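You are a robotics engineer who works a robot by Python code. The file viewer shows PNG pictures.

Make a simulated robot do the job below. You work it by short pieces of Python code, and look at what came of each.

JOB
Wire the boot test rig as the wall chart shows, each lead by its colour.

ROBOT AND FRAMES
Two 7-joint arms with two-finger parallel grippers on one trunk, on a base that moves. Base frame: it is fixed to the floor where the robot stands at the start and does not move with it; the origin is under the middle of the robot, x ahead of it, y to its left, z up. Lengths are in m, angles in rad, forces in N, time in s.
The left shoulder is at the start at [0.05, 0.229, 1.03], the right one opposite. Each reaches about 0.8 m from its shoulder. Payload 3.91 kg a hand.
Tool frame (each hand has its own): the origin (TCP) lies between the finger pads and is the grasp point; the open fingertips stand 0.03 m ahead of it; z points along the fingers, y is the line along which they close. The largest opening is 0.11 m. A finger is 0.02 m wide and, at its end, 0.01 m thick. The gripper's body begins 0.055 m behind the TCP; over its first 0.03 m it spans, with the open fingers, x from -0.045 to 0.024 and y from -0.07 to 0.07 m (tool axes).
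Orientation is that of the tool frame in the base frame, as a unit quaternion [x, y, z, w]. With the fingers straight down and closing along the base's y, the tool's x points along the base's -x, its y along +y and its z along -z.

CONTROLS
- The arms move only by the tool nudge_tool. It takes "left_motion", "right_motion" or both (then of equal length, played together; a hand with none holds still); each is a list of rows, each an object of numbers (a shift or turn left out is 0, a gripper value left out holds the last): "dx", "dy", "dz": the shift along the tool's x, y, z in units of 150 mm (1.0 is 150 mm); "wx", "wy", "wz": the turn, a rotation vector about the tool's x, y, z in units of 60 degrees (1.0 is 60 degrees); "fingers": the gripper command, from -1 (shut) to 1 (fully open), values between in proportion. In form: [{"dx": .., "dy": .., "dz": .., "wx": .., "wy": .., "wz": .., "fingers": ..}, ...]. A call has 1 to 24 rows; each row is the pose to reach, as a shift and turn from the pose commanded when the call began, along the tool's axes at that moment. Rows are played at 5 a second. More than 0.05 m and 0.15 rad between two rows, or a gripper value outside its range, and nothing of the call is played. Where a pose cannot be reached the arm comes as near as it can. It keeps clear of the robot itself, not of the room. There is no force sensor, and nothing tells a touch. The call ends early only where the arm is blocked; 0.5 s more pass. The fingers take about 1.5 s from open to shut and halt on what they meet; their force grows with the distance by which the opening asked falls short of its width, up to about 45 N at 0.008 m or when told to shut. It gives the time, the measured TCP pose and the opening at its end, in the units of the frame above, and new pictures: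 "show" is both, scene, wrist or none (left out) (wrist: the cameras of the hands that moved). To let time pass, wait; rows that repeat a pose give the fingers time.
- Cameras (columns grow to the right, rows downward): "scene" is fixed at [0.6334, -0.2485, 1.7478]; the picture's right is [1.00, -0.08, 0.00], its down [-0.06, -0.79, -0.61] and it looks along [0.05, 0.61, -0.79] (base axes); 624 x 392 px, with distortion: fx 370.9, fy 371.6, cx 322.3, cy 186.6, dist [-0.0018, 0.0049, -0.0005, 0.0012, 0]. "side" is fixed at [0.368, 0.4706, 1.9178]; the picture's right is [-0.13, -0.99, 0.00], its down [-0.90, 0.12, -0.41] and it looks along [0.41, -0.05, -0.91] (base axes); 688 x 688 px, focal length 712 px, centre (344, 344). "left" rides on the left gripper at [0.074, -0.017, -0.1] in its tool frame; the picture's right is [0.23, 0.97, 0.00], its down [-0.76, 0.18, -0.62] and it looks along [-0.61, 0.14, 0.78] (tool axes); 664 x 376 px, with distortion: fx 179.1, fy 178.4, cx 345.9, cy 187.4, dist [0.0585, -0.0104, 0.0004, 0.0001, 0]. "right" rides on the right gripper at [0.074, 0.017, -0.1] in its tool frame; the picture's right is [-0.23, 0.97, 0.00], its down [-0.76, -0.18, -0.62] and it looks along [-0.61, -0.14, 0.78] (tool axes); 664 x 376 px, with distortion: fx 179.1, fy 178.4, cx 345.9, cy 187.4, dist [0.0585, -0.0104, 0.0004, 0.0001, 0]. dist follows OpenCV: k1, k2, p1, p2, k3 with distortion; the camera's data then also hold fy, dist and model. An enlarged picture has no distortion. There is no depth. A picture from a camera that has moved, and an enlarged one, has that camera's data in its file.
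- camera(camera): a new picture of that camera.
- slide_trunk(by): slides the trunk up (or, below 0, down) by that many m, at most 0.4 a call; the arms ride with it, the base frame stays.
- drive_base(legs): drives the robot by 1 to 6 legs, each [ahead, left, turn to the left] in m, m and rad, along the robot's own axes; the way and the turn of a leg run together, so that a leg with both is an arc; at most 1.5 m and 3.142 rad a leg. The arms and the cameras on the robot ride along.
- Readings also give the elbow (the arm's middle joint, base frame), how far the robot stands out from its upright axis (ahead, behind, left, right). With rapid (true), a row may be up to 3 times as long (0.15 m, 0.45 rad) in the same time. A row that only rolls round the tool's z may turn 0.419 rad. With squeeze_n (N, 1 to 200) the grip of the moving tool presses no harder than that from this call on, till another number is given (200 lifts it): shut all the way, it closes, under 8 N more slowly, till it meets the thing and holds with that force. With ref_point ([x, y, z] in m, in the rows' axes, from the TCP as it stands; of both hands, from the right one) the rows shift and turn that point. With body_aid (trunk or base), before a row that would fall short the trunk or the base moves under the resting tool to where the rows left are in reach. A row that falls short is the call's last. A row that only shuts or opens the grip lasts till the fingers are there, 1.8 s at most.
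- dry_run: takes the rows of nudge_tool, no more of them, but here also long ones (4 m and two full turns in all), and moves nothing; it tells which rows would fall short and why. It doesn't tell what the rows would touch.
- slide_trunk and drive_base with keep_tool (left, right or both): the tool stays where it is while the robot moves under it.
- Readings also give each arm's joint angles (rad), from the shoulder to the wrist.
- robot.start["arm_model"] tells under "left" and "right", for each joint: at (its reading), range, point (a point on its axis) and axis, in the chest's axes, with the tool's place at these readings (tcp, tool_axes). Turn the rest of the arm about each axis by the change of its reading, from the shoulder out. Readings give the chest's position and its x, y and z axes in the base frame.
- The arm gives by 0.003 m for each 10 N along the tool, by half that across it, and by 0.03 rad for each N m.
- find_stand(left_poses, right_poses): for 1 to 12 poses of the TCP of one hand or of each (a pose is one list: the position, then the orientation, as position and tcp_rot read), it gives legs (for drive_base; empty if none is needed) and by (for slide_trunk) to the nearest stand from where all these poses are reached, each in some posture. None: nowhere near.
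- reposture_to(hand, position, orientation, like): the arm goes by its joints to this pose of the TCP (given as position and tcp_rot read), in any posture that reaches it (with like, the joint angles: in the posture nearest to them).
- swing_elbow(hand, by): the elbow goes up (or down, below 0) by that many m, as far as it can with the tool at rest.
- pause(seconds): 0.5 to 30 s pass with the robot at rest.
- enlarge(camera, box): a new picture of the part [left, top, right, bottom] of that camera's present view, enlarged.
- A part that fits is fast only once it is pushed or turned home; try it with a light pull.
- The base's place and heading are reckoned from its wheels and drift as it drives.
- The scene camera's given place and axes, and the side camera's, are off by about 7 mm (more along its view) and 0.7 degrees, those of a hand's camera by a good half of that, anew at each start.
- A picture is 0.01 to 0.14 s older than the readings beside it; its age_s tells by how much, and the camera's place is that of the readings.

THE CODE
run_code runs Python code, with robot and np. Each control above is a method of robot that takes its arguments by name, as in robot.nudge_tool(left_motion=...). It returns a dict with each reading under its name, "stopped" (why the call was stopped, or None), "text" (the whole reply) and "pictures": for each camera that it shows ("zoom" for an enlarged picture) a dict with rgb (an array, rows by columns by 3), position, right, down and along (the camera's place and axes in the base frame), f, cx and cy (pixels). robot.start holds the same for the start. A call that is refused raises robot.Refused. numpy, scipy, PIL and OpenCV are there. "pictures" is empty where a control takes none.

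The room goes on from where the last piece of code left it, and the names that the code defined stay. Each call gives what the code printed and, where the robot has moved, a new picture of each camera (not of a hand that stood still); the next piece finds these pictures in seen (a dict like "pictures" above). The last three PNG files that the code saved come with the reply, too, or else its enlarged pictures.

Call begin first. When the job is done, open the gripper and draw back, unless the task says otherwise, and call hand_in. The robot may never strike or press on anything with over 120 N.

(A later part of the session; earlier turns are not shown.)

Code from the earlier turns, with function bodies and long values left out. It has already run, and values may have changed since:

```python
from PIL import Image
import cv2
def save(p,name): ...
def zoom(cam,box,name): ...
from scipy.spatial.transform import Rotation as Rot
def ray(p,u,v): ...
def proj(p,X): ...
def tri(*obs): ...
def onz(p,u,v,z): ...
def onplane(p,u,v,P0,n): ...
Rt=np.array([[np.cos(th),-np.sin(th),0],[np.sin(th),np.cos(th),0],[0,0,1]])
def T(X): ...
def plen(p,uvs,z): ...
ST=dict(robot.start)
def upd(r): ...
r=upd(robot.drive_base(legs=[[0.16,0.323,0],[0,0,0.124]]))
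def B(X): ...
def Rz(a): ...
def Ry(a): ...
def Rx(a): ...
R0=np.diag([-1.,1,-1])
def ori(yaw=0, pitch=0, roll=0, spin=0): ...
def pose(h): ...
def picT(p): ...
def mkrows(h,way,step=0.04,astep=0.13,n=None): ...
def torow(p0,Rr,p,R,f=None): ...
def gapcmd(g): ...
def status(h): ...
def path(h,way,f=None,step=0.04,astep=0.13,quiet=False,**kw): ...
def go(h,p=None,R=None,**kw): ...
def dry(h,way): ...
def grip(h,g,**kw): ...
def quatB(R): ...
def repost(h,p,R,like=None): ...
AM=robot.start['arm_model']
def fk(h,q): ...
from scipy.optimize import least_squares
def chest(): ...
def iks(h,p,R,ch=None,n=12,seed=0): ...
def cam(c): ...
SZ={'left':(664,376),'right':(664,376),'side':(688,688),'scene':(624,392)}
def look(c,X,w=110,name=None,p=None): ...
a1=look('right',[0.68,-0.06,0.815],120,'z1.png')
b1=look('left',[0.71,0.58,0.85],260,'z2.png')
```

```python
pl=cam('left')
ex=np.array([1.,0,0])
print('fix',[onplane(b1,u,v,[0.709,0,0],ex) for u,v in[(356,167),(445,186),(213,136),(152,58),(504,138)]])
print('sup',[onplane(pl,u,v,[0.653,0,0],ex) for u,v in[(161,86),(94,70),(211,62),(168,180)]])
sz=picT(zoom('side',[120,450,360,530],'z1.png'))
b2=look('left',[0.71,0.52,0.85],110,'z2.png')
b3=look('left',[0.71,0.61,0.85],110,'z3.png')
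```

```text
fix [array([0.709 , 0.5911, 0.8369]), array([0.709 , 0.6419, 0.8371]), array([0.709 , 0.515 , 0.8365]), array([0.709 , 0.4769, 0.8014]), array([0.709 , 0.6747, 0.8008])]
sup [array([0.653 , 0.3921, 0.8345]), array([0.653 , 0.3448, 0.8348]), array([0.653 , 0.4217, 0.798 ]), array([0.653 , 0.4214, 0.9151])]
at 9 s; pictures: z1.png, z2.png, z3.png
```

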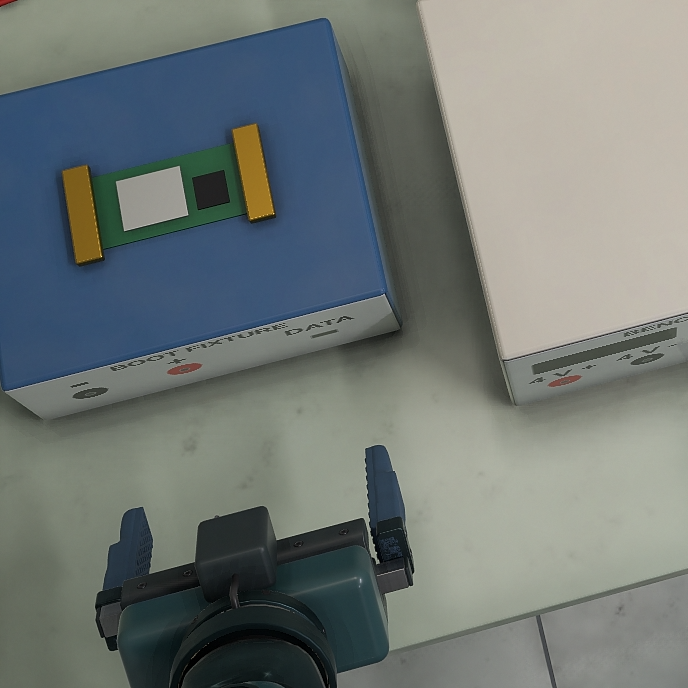

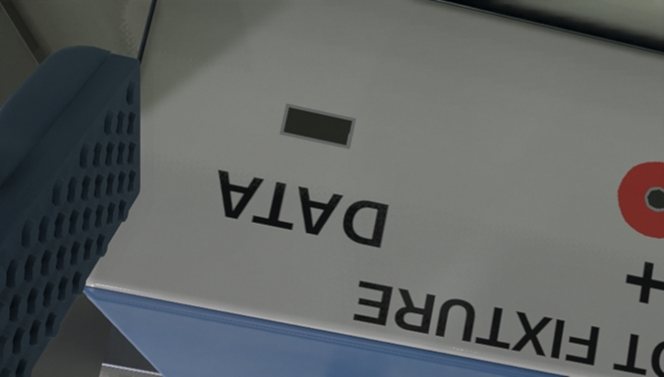

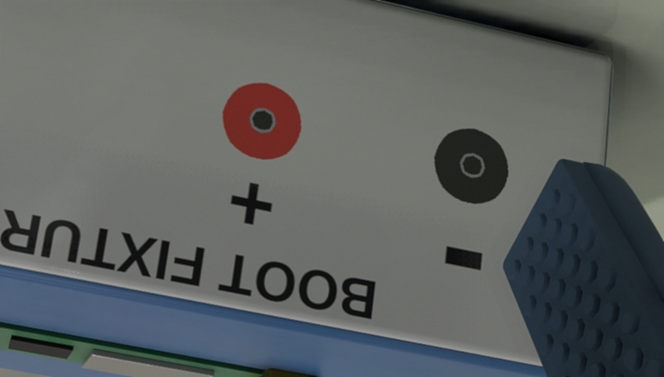

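```python
from scipy import ndimage as ndi
ZT=0.803
BOX={'sup':[0.653,0.851,0.207,0.43,0.921],'fix':[0.709,0.868,0.477,0.679,0.888],'fixtop':[0.755,0.82,0.51,0.64,0.905],'prog':[0.879,1.04,0.24,0.405,0.888],'duct':[1.09,1.2,-0.08,0.83,0.85],'wall':[1.12,1.3,-2,2,2.5]}
def handpts(h,gap):
    P=[];g=gap/2
    for s in(1,-1):
        for z,xw,t in[(0.03,0.008,0.008),(0.015,0.010,0.010),(0.0,0.011,0.012),(-0.02,0.013,0.016),(-0.04,0.015,0.02),(-0.055,0.015,0.022)]:
            for x in(-xw,xw):
                for y in(g,g+t):P.append([x,s*y,z])
    for z in(-0.055,-0.085,-0.11):
        for x in(-0.024,0.024):
            for y in np.linspace(-.07,.07,7):P.append([x,y,z])
        for y in(-.02,.02):P.append([-.045,y,z])
    sy=0.017 if h=='right' else -0.017
    for d in np.array(np.meshgrid([-1,1],[-1,1],[-1,1])).T.reshape(-1,3): P.append(np.array([0.082,sy,-0.11])+d*0.019)
    for z in(-0.14,-0.19,-0.23):
        for a in np.arange(8)*np.pi/4:P.append([.05*np.cos(a),.05*np.sin(a),z])
    return np.array(P)
def clear(h,p,R,gap=0.11):
    P=handpts(h,gap)@R.T+np.array(p);out={}
    bx=dict(BOX);bx['table']=[0.546,1.2,-2,0.87,ZT]
    for k,(x0,x1,y0,y1,z1) in bx.items():
        d=np.stack([np.maximum(x0-P[:,0],P[:,0]-x1),np.maximum(y0-P[:,1],P[:,1]-y1),P[:,2]-z1],1)
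        s=np.linalg.norm(np.maximum(d,0),axis=1)+np.minimum(d.max(1),0)
        out[k]=s.min()
    k=min(out,key=out.get);return round(out[k],4),k
def clearway(h,way,gap=0.11):
    return min(clear(h,p,R,gap) for p,R in mkrows(h,way,0.01,0.05))
def rectify(p,X,e1,e2,half=0.025,res=0.0001):
    n=int(2*half/res);g=(np.arange(n)+.5)*res-half
    A,Bm=np.meshgrid(g,g);P=np.array(X)+A[...,None]*e1+Bm[...,None]*e2
    uv=proj(p,P.reshape(-1,3)).reshape(n,n,2).astype(np.float32)-0.5
    return cv2.remap(p['rgb'],uv[...,0],uv[...,1],cv2.INTER_LINEAR,borderValue=(0,0,0)),P
def findsock(p,X,kind='disk',yaw=0,half=0.025):
    e1=Rz(yaw)@np.array([0,-1.,0]);e2=np.array([0,0,-1.])
    im,P=rectify(p,X,e1,e2,half)
    g=cv2.GaussianBlur(im[...,1].astype(np.float32),(0,0),1)
    bg=np.percentile(g,70);m=ndi.binary_fill_holes(g<bg*0.66)
    lab,n=ndi.label(m);best=None
    for i in range(1,n+1):
        mk=lab==i;a=mk.sum()*1e-2
        if mk[0].any() or mk[-1].any() or mk[:,0].any() or mk[:,-1].any():continue
        ys,xs=np.nonzero(mk);w,hh=(np.ptp(xs)+1)*.1,(np.ptp(ys)+1)*.1
        if kind=='disk': ok=150<a<400 and abs(a/(np.pi/4*w*hh)-1)<0.035 and .8<w/hh<1.25
        else: ok=40<a<130 and a/(w*hh)>0.85 and 1.7<w/hh<3.5
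        if ok:
            c=P[mk].mean(0);d=np.linalg.norm(c-X)
            if best is None or d<best[0]:best=(d,c,w,hh)
    if best is None:return None
    return proj(p,best[1]),best[1],best[2],best[3]
LM={'f+':np.array([0.709,0.5911,0.837]),'f-':np.array([0.709,0.6419,0.837]),'data':np.array([0.709,0.515,0.837]),'4+':np.array([0.653,0.392,0.835]),'4-':np.array([0.653,0.345,0.835]),'12+':np.array([0.653,0.28,0.835]),'12-':np.array([0.653,0.235,0.835])}
OBS=[]
def gather(h,names=None):
    p=cam(h);got=[]
    for k,X in LM.items():
        if names and k not in names:continue
        if (X-p['position'])@p['along']<0.03:continue
        u,v=proj(p,X)
        if not(40<u<624 and 15<v<215):continue
        z=look(h,X,130,p=p);s=findsock(z,X,'slot' if k in('data','phone') else 'disk')
        if s: OBS.append((h,k,{a:b for a,b in z.items() if a!='rgb'},s[0],len(POS)));got.append((k,s[1].round(4),round(s[2],1),round(s[3],1)))
    POS.append(pose(h));print(got)
POS=[]
gather('left')
PL=[([0.62,0.60,0.89],ori(-25,20)),([0.63,0.58,0.93],ori(0,3)),([0.59,0.53,0.93],ori(20,30)),([0.6,0.62,0.90],ori(-45,45)),([0.61,0.57,0.95],ori(0,25,20)),([0.61,0.57,0.95],ori(0,25,-20)),([0.57,0.46,0.93],ori(-20,20))]
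print(clearway('left',PL));dry('left',PL)
```

```text
[('f+', array([0.709 , 0.5915, 0.8373]), np.float64(18.4), np.float64(18.2)), ('f-', array([0.709 , 0.6423, 0.8375]), np.float64(18.4), np.float64(18.2)), ('data', array([0.709 , 0.515 , 0.8368]), np.float64(13.9), np.float64(6.1)), ('4+', array([0.653 , 0.3926, 0.8352]), np.float64(18.8), np.float64(18.8)), ('4-', array([0.653 , 0.3456, 0.835 ]), np.float64(19.1), np.float64(19.0))]
(np.float64(0.0455), 'fix')
left left hand would fall short: row 10, 11 (row 10: joint 7 at its end (1 is at the shoulder); short by 0.02 m and 0.227 rad; another posture of the arm reaches the last pose; with body_aid the robot looks for a place from which the rows are in reach)
at 9 s; pictures: scene, side, 035_zoom.png, 036_zoom.png, 037_zoom.png
```

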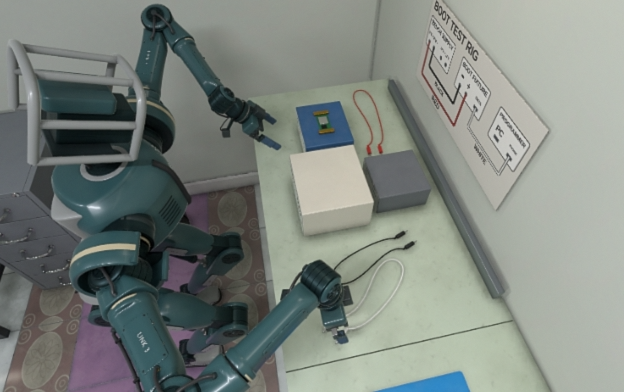

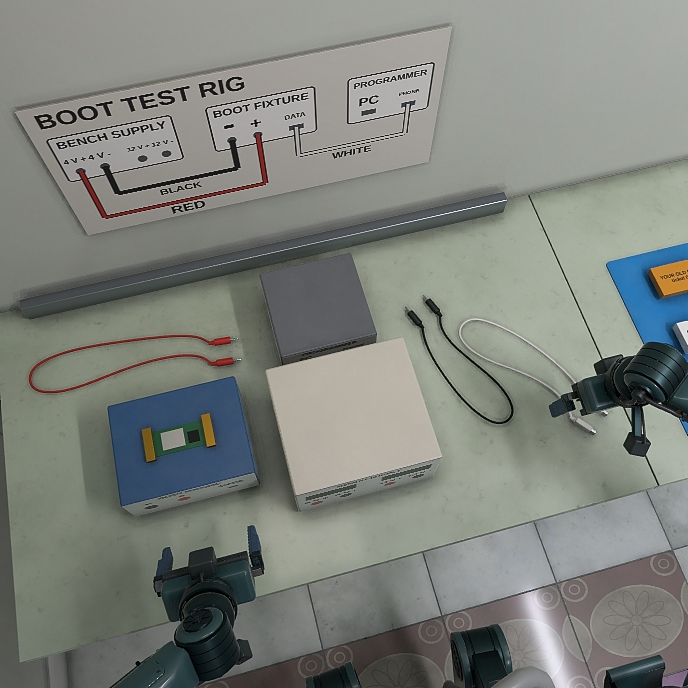

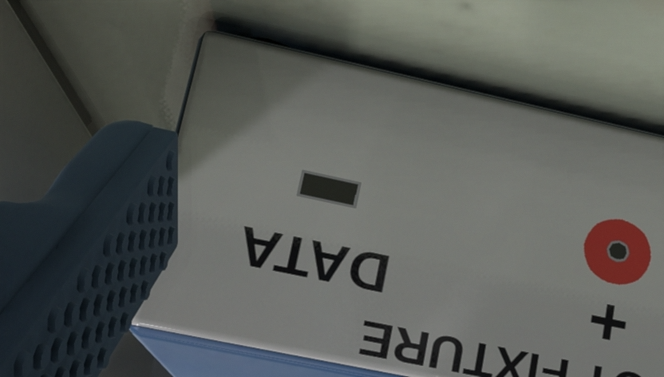

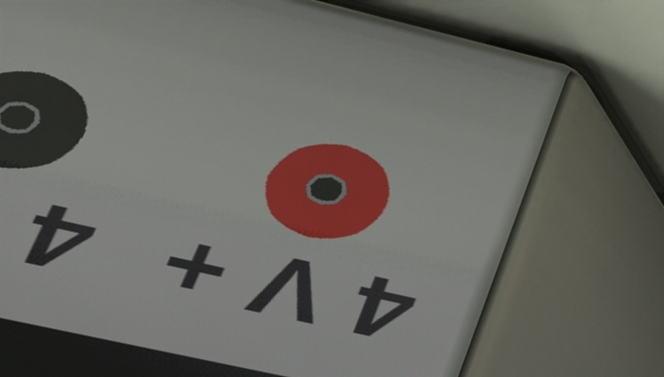

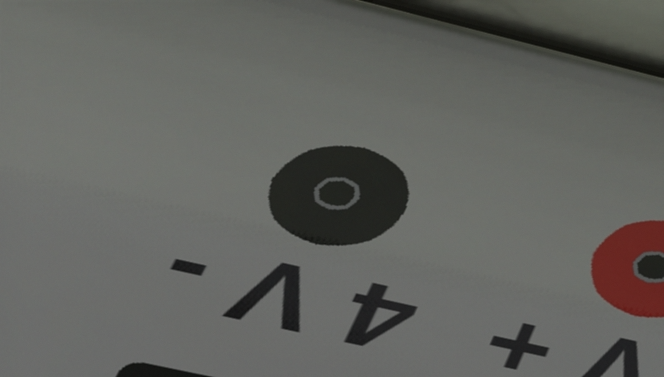

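```python
PL[3]=([0.6,0.61,0.90],ori(-28,42))
def reach(h,way):
    rows=mkrows(h,way,0.08,0.3)[:24];p0,Rr=pose(h)
    t=robot.dry_run(**{h+'_motion':[torow(p0,Rr,p,R) for p,R in rows]})['text']
    ok='every row is in reach' in t
    if not ok: print(t)
    return ok
for p,R in PL:
    if reach('left',[(p,R)]) and clearway('left',[(p,R)])[0]>0.025:
        go('left',p,R,quiet=True);print(pose('left')[0]-p);gather('left')
save(cam('left'),'z1.png')
```

```text
[-0.0023 -0.0001  0.0015]
[('f+', array([0.709 , 0.5898, 0.8345]), np.float64(18.6), np.float64(18.4)), ('data', array([0.709 , 0.512 , 0.8339]), np.float64(14.2), np.float64(6.4)), ('4+', array([0.653 , 0.3845, 0.8306]), np.float64(19.1), np.float64(19.0)), ('4-', array([0.653 , 0.3363, 0.8304]), np.float64(19.3), np.float64(19.1))]
[-0.0007 -0.0016 -0.001 ]
[('f+', array([0.709 , 0.5918, 0.8322]), np.float64(18.6), np.float64(18.5)), ('f-', array([0.709 , 0.6432, 0.8326]), np.float64(18.6), np.float64(18.4)), ('data', array([0.709 , 0.5141, 0.8312]), np.float64(14.1), np.float64(6.4)), ('4+', array([0.653 , 0.3858, 0.8239]), np.float64(19.5), np.float64(19.3)), ('4-', array([0.653 , 0.3368, 0.8235]), np.float64(19.7), np.float64(19.4))]
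[ 0.0014  0.0015 -0.0002]
[('f+', array([0.709 , 0.5939, 0.8345]), np.float64(18.3), np.float64(18.2)), ('f-', array([0.709 , 0.6445, 0.8347]), np.float64(18.4), np.float64(18.1)), ('data', array([0.709 , 0.5178, 0.8339]), np.float64(13.8), np.float64(6.2)), ('4+', array([0.653 , 0.3966, 0.8315]), np.float64(18.9), np.float64(18.8))]
[ 0.001  -0.0008  0.0011]
[('f+', array([0.709 , 0.5895, 0.8367]), np.float64(18.4), np.float64(18.2)), ('f-', array([0.709 , 0.6406, 0.837 ]), np.float64(18.5), np.float64(18.3)), ('data', array([0.709 , 0.5123, 0.8363]), np.float64(14.1), np.float64(6.2)), ('4+', array([0.653 , 0.3875, 0.8344]), np.float64(18.7), np.float64(18.7)), ('4-', array([0.653 , 0.3404, 0.8343]), np.float64(18.9), np.float64(18.8)), ('12+', array([0.653 , 0.2671, 0.834 ]), np.float64(18.5), np.float64(18.6)), ('12-', array([0.653 , 0.2198, 0.8338]), np.float64(18.7), np.float64(18.7))]
[-0.0006  0.0027 -0.0003]
[('f+', array([0.709 , 0.5944, 0.8346]), np.float64(18.4), np.float64(18.3)), ('f-', array([0.709 , 0.6453, 0.8349]), np.float64(18.5), np.float64(18.3)), ('4+', array([0.653 , 0.3944, 0.8305]), np.float64(19.0), np.float64(18.9))]
[-0.0021 -0.001  -0.0002]
[('f+', array([0.709 , 0.5921, 0.8352]), np.float64(18.4), np.float64(18.2)), ('data', array([0.709 , 0.5154, 0.8342]), np.float64(14.0), np.float64(6.2)), ('4+', array([0.653 , 0.3917, 0.8304]), np.float64(18.9), np.float64(18.7)), ('4-', array([0.653 , 0.3444, 0.83  ]), np.float64(19.1), np.float64(18.8))]
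[ 0.0008  0.0012 -0.0007]
[('f+', array([0.709 , 0.5938, 0.8348]), np.float64(18.4), np.float64(18.3)), ('f-', array([0.709 , 0.6446, 0.835 ]), np.float64(18.4), np.float64(18.3)), ('4+', array([0.653 , 0.3955, 0.8315]), np.float64(18.8), np.float64(18.8)), ('4-', array([0.653 , 0.3484, 0.8313]), np.float64(19.0), np.float64(18.8)), ('12-', array([0.653 , 0.2276, 0.8308]), np.float64(19.1), np.float64(18.8))]
at 20 s; pictures: scene, left, side, z1.png
```

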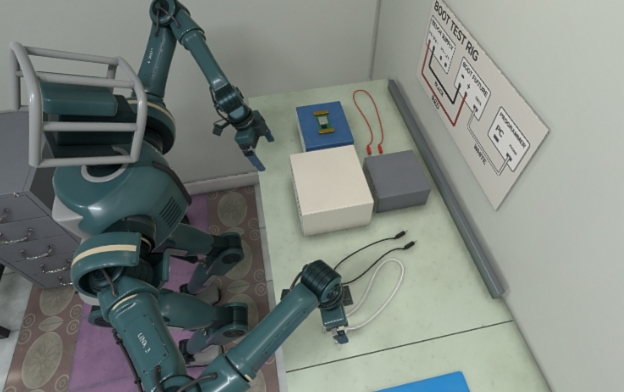

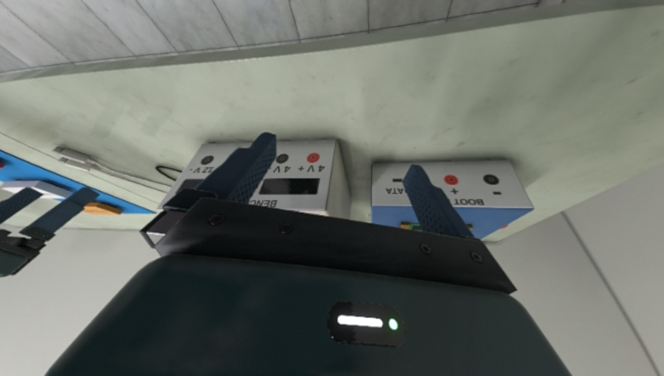

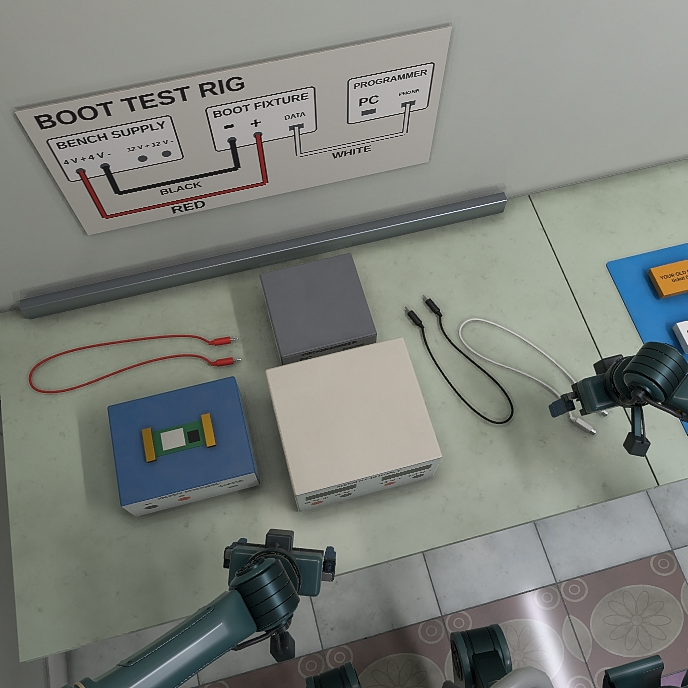

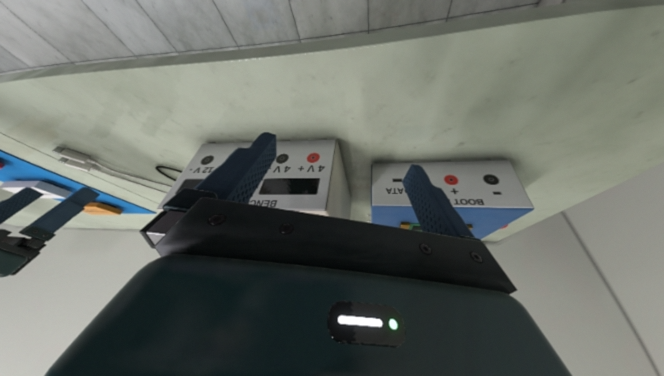

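```python
go('left',[0.58,0.68,1.0],ori(0,20))
LM['12+'][1]=0.27;LM['12-'][1]=0.223
PR=[([0.62,0.05,1.0],ori(0,15)),([0.58,0.17,0.93],ori(25,35)),([0.57,0.28,0.90],ori(25,25)),([0.57,0.32,0.95],ori(0,20)),([0.59,0.36,0.98],ori(10,0)),([0.57,0.40,0.94],ori(45,30)),([0.57,0.33,0.95],ori(20,25,20)),([0.57,0.3,0.95],ori(10,25,-15)),([0.58,0.22,0.95],ori(-10,20)),([0.6,0.46,0.96],ori(40,20))]
for i,(p,R) in enumerate(PR):
    c=clearway('right',[(p,R)])
    if reach('right',[(p,R)]) and c[0]>0.025:
        go('right',p,R,quiet=True);print(pose('right')[0]-p)
        if i>0: gather('right')
    else: print('skip',i,c)
save(cam('right'),'z1.png')
```

```text
left p [0.579  0.6799 0.9983] z [ 0.341 -0.004 -0.94 ] x [-0.94   0.001 -0.341] gap 0.1102 q [-0.049, 1.726, 0.501, 2.096, -1.395, 1.581, -2.546] elb [0.274 0.833 1.082] chestz 1.0246
[ 0.0023 -0.0005 -0.0007]
[-0.0008  0.0009  0.0011]
[('f+', array([0.709 , 0.6016, 0.8372]), np.float64(18.2), np.float64(18.3)), ('f-', array([0.709 , 0.652 , 0.8374]), np.float64(18.4), np.float64(18.4))]
[0.0011 0.0005 0.0005]
[('4+', array([0.653 , 0.4053, 0.8345]), np.float64(18.9), np.float64(19.0)), ('4-', array([0.653 , 0.358 , 0.8344]), np.float64(19.2), np.float64(19.2)), ('12+', array([0.653 , 0.2842, 0.8342]), np.float64(19.0), np.float64(19.1)), ('12-', array([0.653 , 0.2365, 0.8341]), np.float64(19.2), np.float64(19.2))]
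[-0.0002 -0.0001  0.0003]
[('f+', array([0.709 , 0.599 , 0.8346]), np.float64(18.6), np.float64(18.5)), ('f-', array([0.709 , 0.65  , 0.8348]), np.float64(18.6), np.float64(18.5)), ('data', array([0.709 , 0.5223, 0.8338]), np.float64(14.0), np.float64(6.3)), ('4-', array([0.653 , 0.3545, 0.8299]), np.float64(19.3), np.float64(19.2)), ('12+', array([0.653 , 0.2802, 0.8295]), np.float64(19.1), np.float64(19.2)), ('12-', array([0.653 , 0.2322, 0.8292]), np.float64(19.4), np.float64(19.3))]
[-0.0011 -0.0002  0.    ]
[('f-', array([0.709 , 0.6505, 0.8311]), np.float64(18.8), np.float64(18.6)), ('4+', array([0.653 , 0.3991, 0.8228]), np.float64(19.5), np.float64(19.5)), ('4-', array([0.653 , 0.3504, 0.8226]), np.float64(19.8), np.float64(19.8)), ('12+', array([0.653 , 0.2742, 0.8224]), np.float64(19.6), np.float64(19.7)), ('12-', array([0.653 , 0.225 , 0.8223]), np.float64(19.8), np.float64(19.7))]
skip 5 (np.float64(0.0229), 'sup')
[ 0.0001 -0.0007 -0.0008]
[('f-', array([0.709 , 0.6491, 0.833 ]), np.float64(18.4), np.float64(18.5)), ('data', array([0.709 , 0.5217, 0.8324]), np.float64(14.2), np.float64(6.4)), ('4+', array([0.653 , 0.4025, 0.8291]), np.float64(19.0), np.float64(19.2)), ('4-', array([0.653 , 0.3548, 0.829 ]), np.float64(19.3), np.float64(19.3)), ('12-', array([0.653 , 0.2322, 0.8286]), np.float64(19.5), np.float64(19.4))]
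[-0.0001 -0.0001  0.0016]
[('f+', array([0.709 , 0.5984, 0.8349]), np.float64(18.5), np.float64(18.4)), ('f-', array([0.709 , 0.6492, 0.8352]), np.float64(18.5), np.float64(18.4)), ('data', array([0.709 , 0.5221, 0.8344]), np.float64(14.0), np.float64(6.2)), ('4-', array([0.653 , 0.3552, 0.8311]), np.float64(19.2), np.float64(19.2)), ('12+', array([0.653 , 0.2811, 0.8308]), np.float64(19.1), np.float64(19.1)), ('12-', array([0.653 , 0.2333, 0.8306]), np.float64(19.3), np.float64(19.2))]
[-0.0005 -0.0014 -0.0022]
[('4-', array([0.653 , 0.36  , 0.8274]), np.float64(19.5), np.float64(19.5)), ('12+', array([0.653 , 0.2851, 0.8272]), np.float64(19.3), np.float64(19.4)), ('12-', array([0.653 , 0.2368, 0.827 ]), np.float64(19.6), np.float64(19.5))]
skip 9 (np.float64(0.013), 'sup')
at 32 s; pictures: scene, right, left, side, z1.png
```

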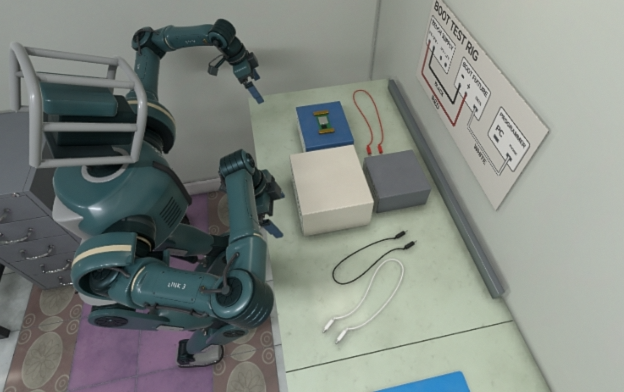

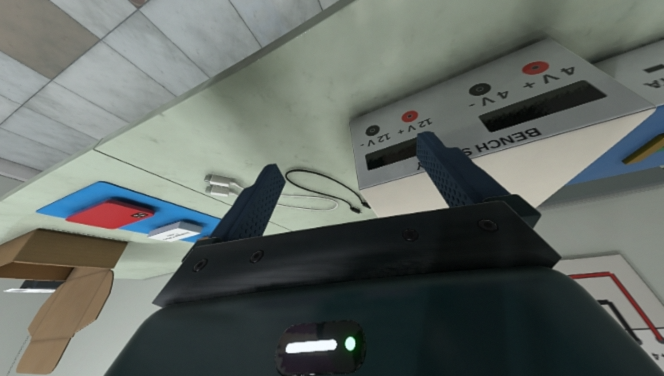

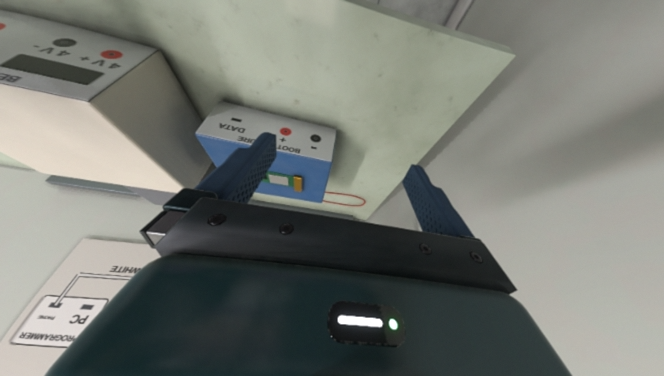

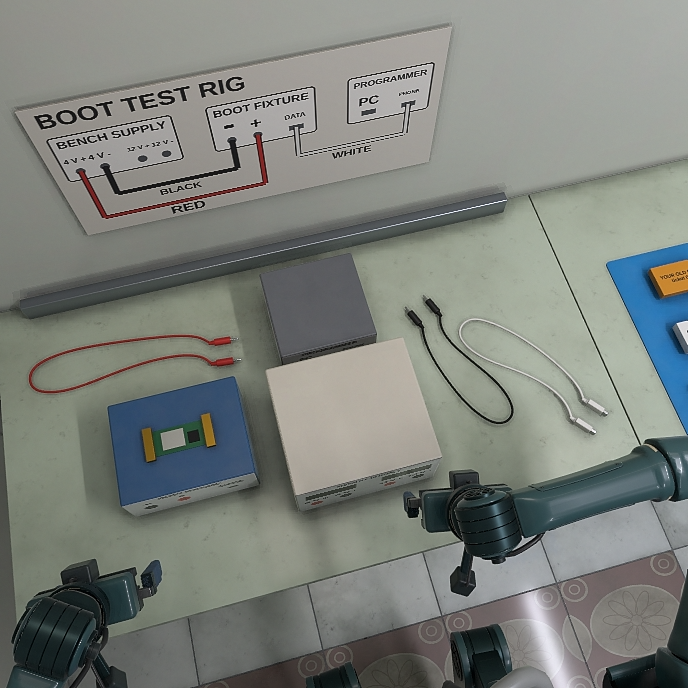

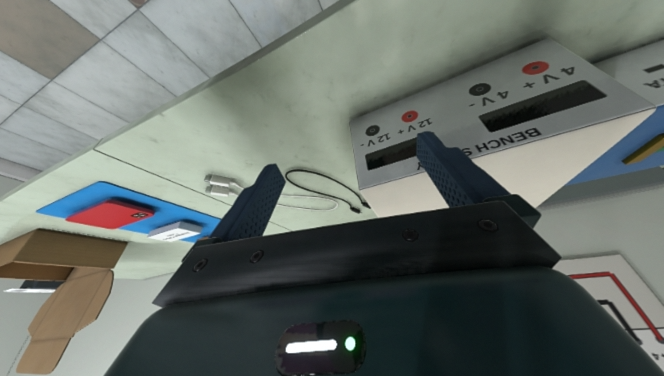

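```python
def corr(p,d):
    q=dict(p);Rc=np.stack([p['right'],p['down'],p['along']],1)
    q['position']=p['position']+Rc@d[:3];Rn=Rc@Rot.from_rotvec(d[3:6]).as_matrix()
    q['right'],q['down'],q['along']=Rn.T;return q
names=list(LM)
def fit(OBS,sp=0.0004,sr=0.002):
    NP=len(POS)
    def res(x):
        d={'left':x[:6],'right':x[6:12]};X=x[12:12+3*len(names)].reshape(-1,3);E=x[12+3*len(names):].reshape(-1,6);r=[]
        for h,k,p,uv,i in OBS:
            q=corr(corr(p,E[i]),d[h]);r+=list((proj(q,X[names.index(k)])-uv)/p['f']/0.0005)
        r+=list((x[:12]/np.tile([.003]*3+[.006]*3,2)))
        r+=list((E/np.array([sp]*3+[sr]*3)).ravel())
        return np.array(r)
    x0=np.r_[np.zeros(12),np.ravel([LM[k] for k in names]),np.zeros(6*NP)]
    s=least_squares(res,x0,x_scale=0.001)
    cov=np.linalg.inv(s.jac.T@s.jac)
    return s,np.sqrt(np.diag(cov))
s,sd=fit(OBS)
x=s.x;print('left',x[:6],sd[:6]);print('right',x[6:12],sd[6:12])
for i,k in enumerate(names):print(k,x[12+3*i:15+3*i],sd[12+3*i:15+3*i])
print('rms',np.sqrt(np.mean(s.fun[:2*len(OBS)]**2)));print(x[12+21:].reshape(-1,6)*1000)
```

```text
left [ 0.001   0.0013 -0.0017 -0.0003  0.0014 -0.0018] [0.0006 0.0007 0.0007 0.0021 0.0019 0.0019]
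right [0.0017 0.0008 0.0036 0.0009 0.0056 0.0004] [0.0007 0.0008 0.0007 0.0024 0.0018 0.0019]
f+ [0.7033 0.5927 0.8401] [0.0006 0.0006 0.0007]
f- [0.7035 0.6427 0.8401] [0.0007 0.0006 0.0007]
data [0.7026 0.5177 0.8401] [0.0006 0.0006 0.0006]
4+ [0.6454 0.4003 0.8401] [0.0006 0.0006 0.0006]
4- [0.6453 0.3553 0.8401] [0.0006 0.0006 0.0006]
12+ [0.6452 0.2853 0.84  ] [0.0007 0.0007 0.0007]
12- [0.6451 0.2404 0.84  ] [0.0008 0.0007 0.0007]
rms 0.21038629646565396
[[ 0.4817 -0.1242  0.2385  0.2876  1.3241  0.8302]
 [ 0.1365  0.0656  0.0017 -0.2867  0.7025  0.4525]
 [ 0.1493 -0.2695  0.0025  0.8793  1.8038  1.1648]
 [-0.0336  0.5402 -0.7513 -2.2289  0.0499 -0.589 ]
 [ 0.2487  0.0488  0.0038  0.1306 -0.963  -0.3011]
 [-0.3724 -0.0719  0.053   0.4395 -1.9222 -0.5946]
 [-0.3444 -0.1394 -0.1485  0.9765 -1.3695 -1.7849]
 [-0.2475 -0.0271  0.567  -0.2364  0.5344  0.618 ]
 [-0.0816 -0.1438  0.0545  1.2647 -1.3385 -1.443 ]
 [-0.3008 -0.1815 -0.0055  0.9974 -1.571  -0.1406]
 [-0.4126  0.0738 -0.5923  0.1588 -0.9991 -1.3754]
 [ 0.7241  0.0029  0.7472 -0.3419  0.7463  1.0258]
 [ 0.3126 -0.0463  0.4141 -0.6094  1.425   0.4729]
 [-0.5591  0.2032 -0.4322 -1.1773  0.479  -0.1091]
 [ 0.3486  0.109  -0.125  -0.1928  1.8825  1.6155]]
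at 32 s; pictures: none, as the robot has not moved
```

```python
DC={'left':x[:6].copy(),'right':x[6:12].copy(),'side':np.zeros(6),'scene':np.zeros(6)}
for i,k in enumerate(names):LM[k]=x[12+3*i:15+3*i].copy()
t0=np.zeros(3)
def T(X): return (np.array(X,float)-t0)@Rt
def B(X): return Rt@np.array(X,float)+t0
def picT(p,c=None):
    q=dict(p);q['position']=T(p['position'])
    for k in('right','down','along'): q[k]=np.array(p[k])@Rt
    return corr(q,DC[c]) if c else q
def cam(c):
    r=robot.camera(camera=c);p=picT(r['pictures'][c],c)
    if c in('left','right'): p['tool']=pose(c)
    return p
def look(c,X,w=110,name=None,p=None):
    if p is None: p=cam(c)
    u,v=proj(p,X);W,H=SZ[c];hh=w*H/W
    l=int(round(np.clip(u-w/2,0,W-w)));t=int(round(np.clip(v-hh/2,0,H-hh)))
    z=picT(robot.enlarge(camera=c,box=[l,t,int(l+w),int(t+hh)])['pictures']['zoom'],c)
    if c in('left','right'): z['tool']=pose(c)
    if name: save(z,name)
    return z
print(robot.camera(camera='right').keys())
from PIL import ImageDraw
def ortho(p,C,e1,e2,w,h,res,name=None,tick=0.01,lab=(0,1)):
    # plane view with metric ticks
    nx,ny=int(w/res),int(h/res)
    A,Bm=np.meshgrid((np.arange(nx)+.5)*res-w/2,(np.arange(ny)+.5)*res-h/2)
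    e1=np.array(e1,float);e2=np.array(e2,float);C=np.array(C,float)
    P=C+A[...,None]*e1+Bm[...,None]*e2
    uv=proj(p,P.reshape(-1,3)).reshape(ny,nx,2).astype(np.float32)-0.5
    im=cv2.remap(p['rgb'],uv[...,0],uv[...,1],cv2.INTER_LINEAR)
    I=Image.fromarray(im);d=ImageDraw.Draw(I,'RGBA')
    i1=np.argmax(abs(e1));i2=np.argmax(abs(e2))
    for k in range(int((C[i1]-w/2)/tick)-1,int((C[i1]+w/2)/tick)+2):
        u=((k*tick-C[i1])*e1[i1]+w/2)/res;d.line([(u,0),(u,ny)],fill=(0,255,255,70));d.text((u+2,0),'%d'%round(k*tick*1000),fill=(255,255,0,255))
    for k in range(int((C[i2]-h/2)/tick)-1,int((C[i2]+h/2)/tick)+2):
        v=((k*tick-C[i2])*e2[i2]+h/2)/res;d.line([(0,v),(nx,v)],fill=(0,255,255,70));d.text((0,v+1),'%d'%round(k*tick*1000),fill=(255,255,0,255))
    if name:I.save(name)
    return I
def front(p,C,w,h,res,name=None,tick=0.01): return ortho(p,C,[0,-1,0],[0,0,-1],w,h,res,name,tick)
def top(p,C,w,h,res,name=None,tick=0.01): return ortho(p,C,[0,-1,0],[-1,0,0],w,h,res,name,tick)
go('right',[0.55,0.30,0.93],ori(5,35))
z=look('right',[0.645,0.32,0.86],420);front(z,[0.6453,0.32,0.86],0.26,0.15,0.0003,'z1.png')
z=look('left',[0.703,0.58,0.85],220);front(z,[0.703,0.58,0.85],0.26,0.13,0.0003,'z2.png')
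```

```text
dict_keys(['stopped', 'text', 'taken', 'pictures'])
right p [0.5514 0.3019 0.9291] z [ 0.571  0.045 -0.819] x [-0.816 -0.077 -0.573] gap 0.1099 q [1.962, 0.25, -1.637, 2.243, -1.827, 1.566, -1.227] elb [0.531 0.012 1.141] chestz 1.0253
at 33 s; pictures: scene, right, side, z1.png, z2.png
```

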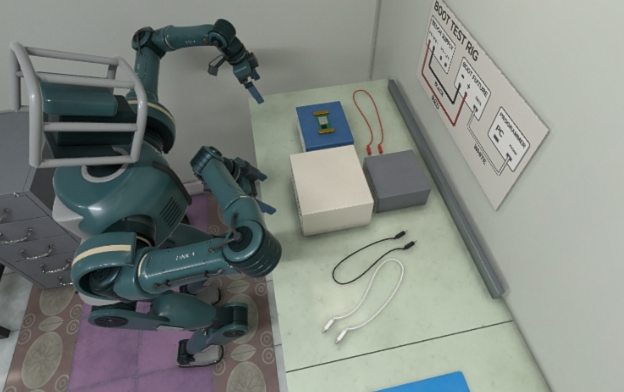

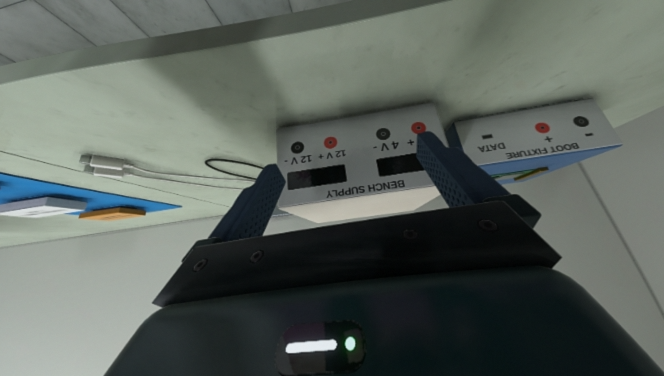

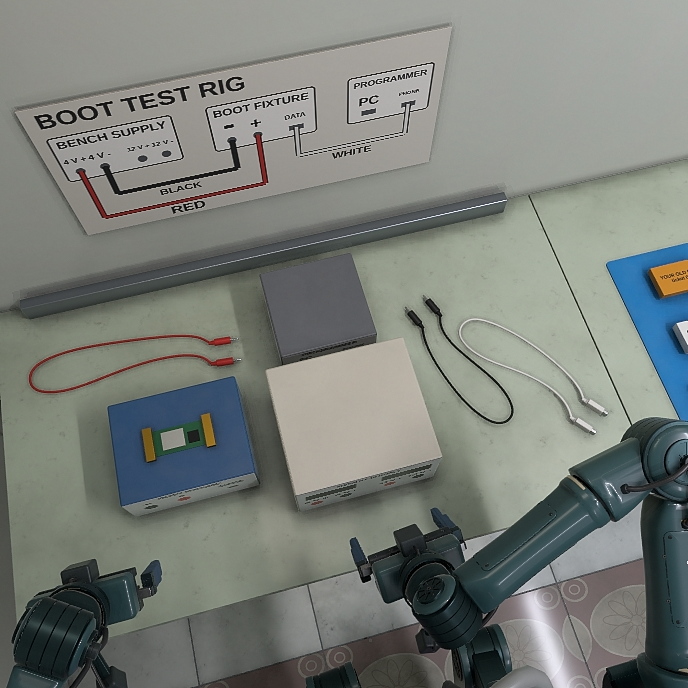

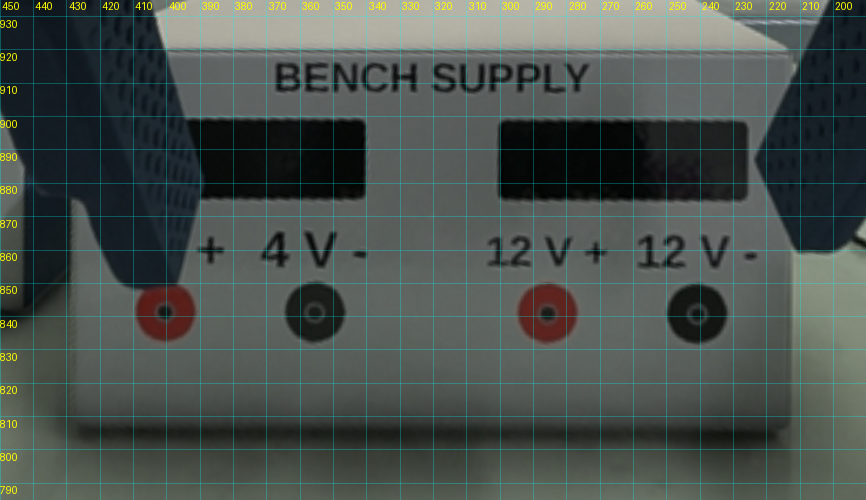

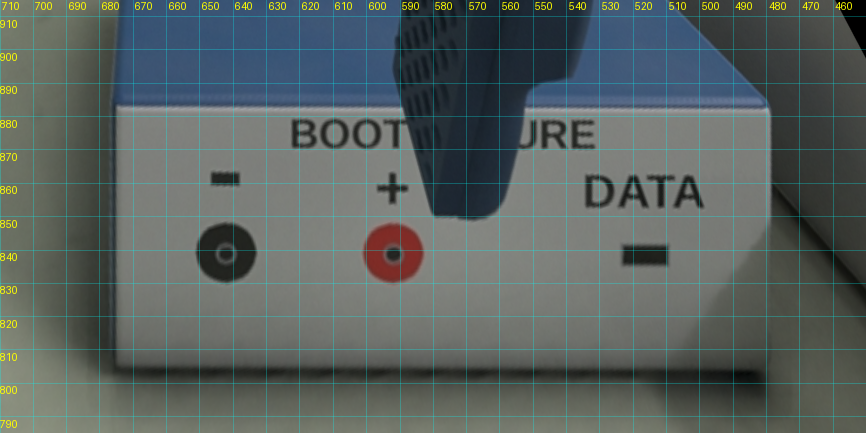

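```python
BOX['sup']=[0.645,0.846,0.21,0.43,0.921];BOX['fix']=[0.703,0.864,0.477,0.678,0.886];BOX['prog']=[0.874,1.036,0.24,0.402,0.886]
tests={'pull':('right',[0.865,0.32,0.925],ori(0,0)),'pullL':('left',[0.865,0.32,0.925],ori(0,0)),'phone':('right',[0.855,0.28,0.865],ori(0,0)),'white':('right',[0.69,-0.07,0.835],ori(-138,0)),'black':('right',[0.91,0.15,0.835],ori(20,20)),'red':('left',[0.96,0.5,0.835],ori(-90,20)),'dataR':('right',[0.68,0.518,0.865],ori(0,0))}
for ch in([0.32,0.3,1.03],[0.32,0.25,1.13],[0.36,0.25,1.13]):
    print(ch)
    for k,(h,p,R) in tests.items():
        o=iks(h,p,R,ch,n=6);print('  ',k,[(round(a,2),b.round(1),c.round(2)) for a,b,c in o[:2]])
```

```text
[0.32, 0.3, 1.03]
   pull [(np.float64(0.4), array([ 1.8,  0. , -1.7,  1. , -1.3,  1.6, -2.2]), array([0.67, 0.09, 1.1 ]))]
   pullL [(np.float64(0.44), array([ 1.8,  0.1, -1.8,  1.1, -1.3,  1.6, -2.2]), array([0.67, 0.55, 1.11]))]
   phone [(np.float64(0.52), array([ 1.7,  0.2, -1.8,  1.2, -1.4,  1.5, -2.1]), array([0.68, 0.04, 1.08]))]
   white [(np.float64(0.46), array([-0.5,  2. ,  0.2,  2.1, -1.3,  1.1, -0.1]), array([ 0.45, -0.21,  1.15])), (np.float64(0.43), array([ 1.4,  1.4, -1.5,  2.1, -1.6,  1.6, -0.1]), array([ 0.44, -0.23,  1.02]))]
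   black [(np.float64(0.72), array([ 1.5,  0.6, -1.5,  1.5,  1.3, -1.3,  0.5]), array([ 0.64, -0.09,  1.01])), (np.float64(0.41), array([ 1.6,  0.6, -1.7,  1.5, -1.7,  1.2, -2.6]), array([ 0.64, -0.09,  1.04]))]
   red [(np.float64(0.56), array([ 1.5,  0.4, -1.6,  0.6, -1.2,  1.5,  1.8]), array([0.67, 0.62, 1.02])), (np.float64(0.16), array([ 1.6, -0.2,  1.8,  0.6,  1.7,  1.6,  1.2]), array([0.68, 0.47, 1.04]))]
   dataR []
[0.32, 0.25, 1.13]
   pull [(np.float64(0.24), array([ 1.6, -0.2, -1.7,  0.8, -1.5,  1.5, -2.2]), array([0.67, 0.09, 1.13]))]
   pullL [(np.float64(0.56), array([ 1.6,  0.3, -1.7,  1.2, -1.5,  1.4, -2.2]), array([0.67, 0.55, 1.15]))]
   phone [(np.float64(0.4), array([ 1.5, -0. , -1.7,  1. , -1.6,  1.4, -2.1]), array([0.68, 0.04, 1.1 ]))]
   white [(np.float64(0.45), array([ 1.2,  1.3, -1.5,  2.1, -1.8,  1.4,  0.1]), array([ 0.47, -0.27,  1.09])), (np.float64(0.0), array([ 0.3,  0.9, -0.3,  2.1,  1. , -1.9,  3. ]), array([ 0.44, -0.22,  0.94]))]
   black [(np.float64(0.79), array([ 1.2,  0.4, -1.4,  1.3,  1.1, -1.2,  0.6]), array([ 0.64, -0.09,  1.04])), (np.float64(0.51), array([ 1.4,  0.4, -1.8,  1.3, -1.8,  1. , -2.5]), array([ 0.66, -0.09,  1.09]))]
   red [(np.float64(0.33), array([ 1.4,  0.3, -1.4,  0.4, -1.3,  1.4,  1.5]), array([0.66, 0.56, 1.07])), (np.float64(0.32), array([ 1.4, -0. ,  1.7,  0.4,  1.8,  1.5,  1.2]), array([0.68, 0.49, 1.08]))]
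   dataR []
[0.36, 0.25, 1.13]
   pull [(np.float64(0.34), array([ 1.6, -0.1, -1.7,  1.1, -1.4,  1.5, -2. ]), array([0.72, 0.06, 1.14]))]
   pullL [(np.float64(0.58), array([ 1.7,  0.4, -1.8,  1.5, -1.5,  1.4, -2.1]), array([0.71, 0.57, 1.16]))]
   phone [(np.float64(0.48), array([ 1.5,  0.1, -1.7,  1.2, -1.6,  1.4, -2. ]), array([0.72, 0.02, 1.11]))]
   white [(np.float64(0.31), array([ 1. ,  1.4, -1.4,  2.2, -1.9,  1.4,  0.1]), array([ 0.48, -0.28,  1.09])), (np.float64(0.0), array([ 0.1,  0.9, -0.1,  2.2,  1. , -1.9,  3. ]), array([ 0.44, -0.22,  0.93]))]
   black [(np.float64(0.77), array([ 1.2,  0.5, -1.5,  1.5,  1.1, -1.2,  0.7]), array([ 0.67, -0.12,  1.04])), (np.float64(0.66), array([ 1.4,  0.5, -1.8,  1.5, -1.9,  1.1, -2.3]), array([ 0.69, -0.11,  1.09]))]
   red [(np.float64(0.71), array([ 1.3,  0.6, -1.5,  0.9, -1.3,  1.3,  1.8]), array([0.67, 0.63, 1.07])), (np.float64(0.14), array([ 1.5, -0.3,  1.9,  0.9,  1.7,  1.5,  0.9]), array([0.71, 0.42, 1.1 ]))]
   dataR []
at 33 s; pictures: none, as the robot has not moved
```

```python
go('right',[0.55,0.22,0.99],ori(0,10))
r=upd(robot.slide_trunk(by=0.07))
def base():
    b=ST['robot x, y, heading'];return np.r_[T([b[0],b[1],0])[:2],b[2]-np.arctan2(Rt[1,0],Rt[0,0])]
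print(base())
def drive_to(x,y,hd=0,**kw):
    b=base();d=Rz(-np.degrees(b[2]))[:2,:2]@(np.array([x,y])-b[:2])
    legs=[[float(d[0]),float(d[1]),0.]]
    if abs(np.radians(hd)-b[2])>0.02:legs.append([0,0,float(np.radians(hd)-b[2])])
    r=upd(robot.drive_base(legs=legs,**kw));print(base(),ST['stands out']);return r
drive_to(0.32,0.25)
status('left');status('right')
def sock(h,k,X=None,w=130,name=None,yaw=0):
    X=LM[k] if X is None else X
    z=look(h,X,w,name);s=findsock(z,X,'slot' if k in('data','phone','pc') else 'disk',yaw)
    return (z,s)
```

```text
right p [0.551  0.2205 0.9897] z [ 0.17   0.005 -0.985] x [-0.985  0.003 -0.17 ] gap 0.1099 q [1.983, 0.56, -1.461, 2.086, -1.272, 1.669, -1.592] elb [ 0.498 -0.078  1.134] chestz 1.0258
[ 0.1988  0.3005 -0.0034]
[ 0.3223  0.2498 -0.0064] [0.4, 0.295, 0.6, 0.436]
left p [0.7    0.6292 1.0694] z [ 0.342  0.002 -0.94 ] x [-0.94   0.002 -0.342] gap 0.1102 q [-0.063, 1.731, 0.518, 2.093, -1.395, 1.585, -2.545] elb [0.396 0.784 1.153] chestz 1.095
right p [0.6707 0.1683 1.0604] z [ 0.17   0.003 -0.985] x [-0.985  0.005 -0.17 ] gap 0.1099 q [1.984, 0.56, -1.456, 2.084, -1.271, 1.676, -1.59] elb [ 0.617 -0.127  1.205] chestz 1.095
at 37 s; pictures: scene, right, left, side
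```

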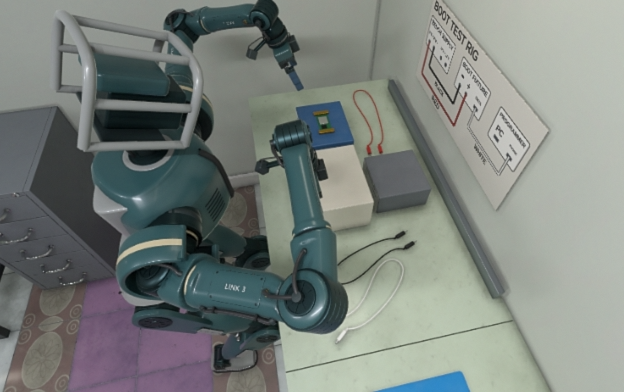

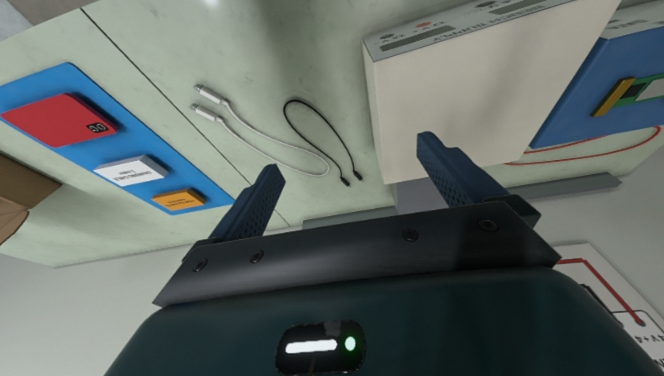

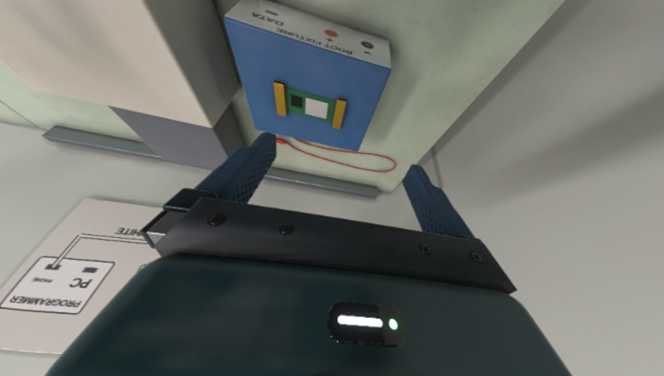

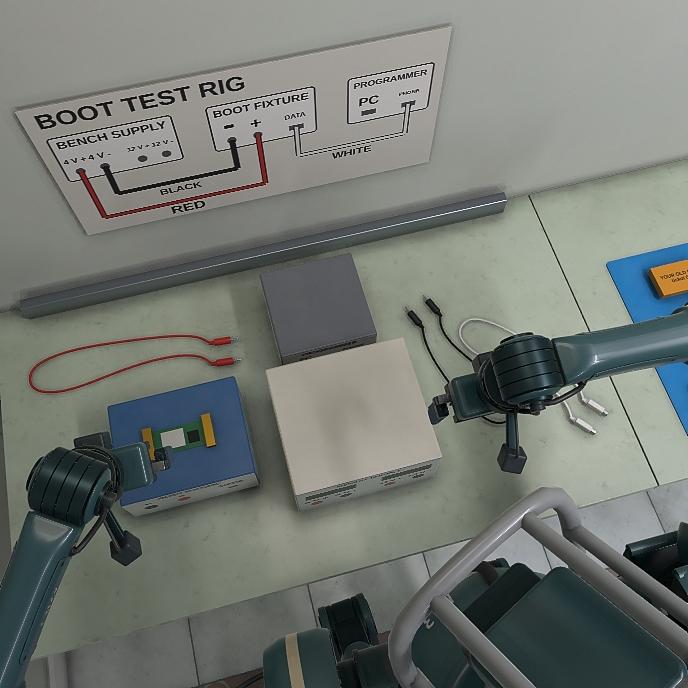

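```python
def sockz(h,k,X=None,w=130,yaw=0):
    z,s=sock(h,k,X,w,yaw=yaw)
    if s is None: return None
    return onz(z,*s[0],0.8401)
for k in('f+','f-','data'):
    s=sockz('left',k);print(k,None if s is None else s-LM[k])
for k in('4+','4-','12+','12-'):
    s=sockz('right',k);print(k,None if s is None else s-LM[k])
look('right',[0.85,-0.3,0.81],200,'z3.png')
w=[([0.87,0.32,1.0],ori(0,0))]
print(clearway('right',w),reach('right',w))
path('right',w)
z=look('right',[0.86,0.32,0.9],330);top(z,[0.86,0.32,0.92],0.28,0.12,0.0003,'z1.png');top(z,[0.88,0.32,0.885],0.28,0.12,0.0003,'z2.png')
```

```text
f+ [-0.0001  0.0005  0.    ]
f- [-0.0001  0.0006 -0.    ]
data [-0.0002  0.0003  0.    ]
4+ None
4- [-0.0009  0.0005  0.    ]
12+ [-0.0008  0.0004  0.0001]
12- [-0.0008  0.0005  0.0001]
(np.float64(0.0515), 'sup') True
right p [0.8686 0.3184 0.9985] z [-0.    -0.006 -1.   ] x [-1.    -0.001  0.   ] gap 0.1099 q [1.768, -0.209, -1.587, 0.67, -1.408, 1.689, -2.26] elb [0.665 0.1   1.148] chestz 1.095
at 39 s; pictures: scene, right, side, z3.png, z1.png, z2.png
```

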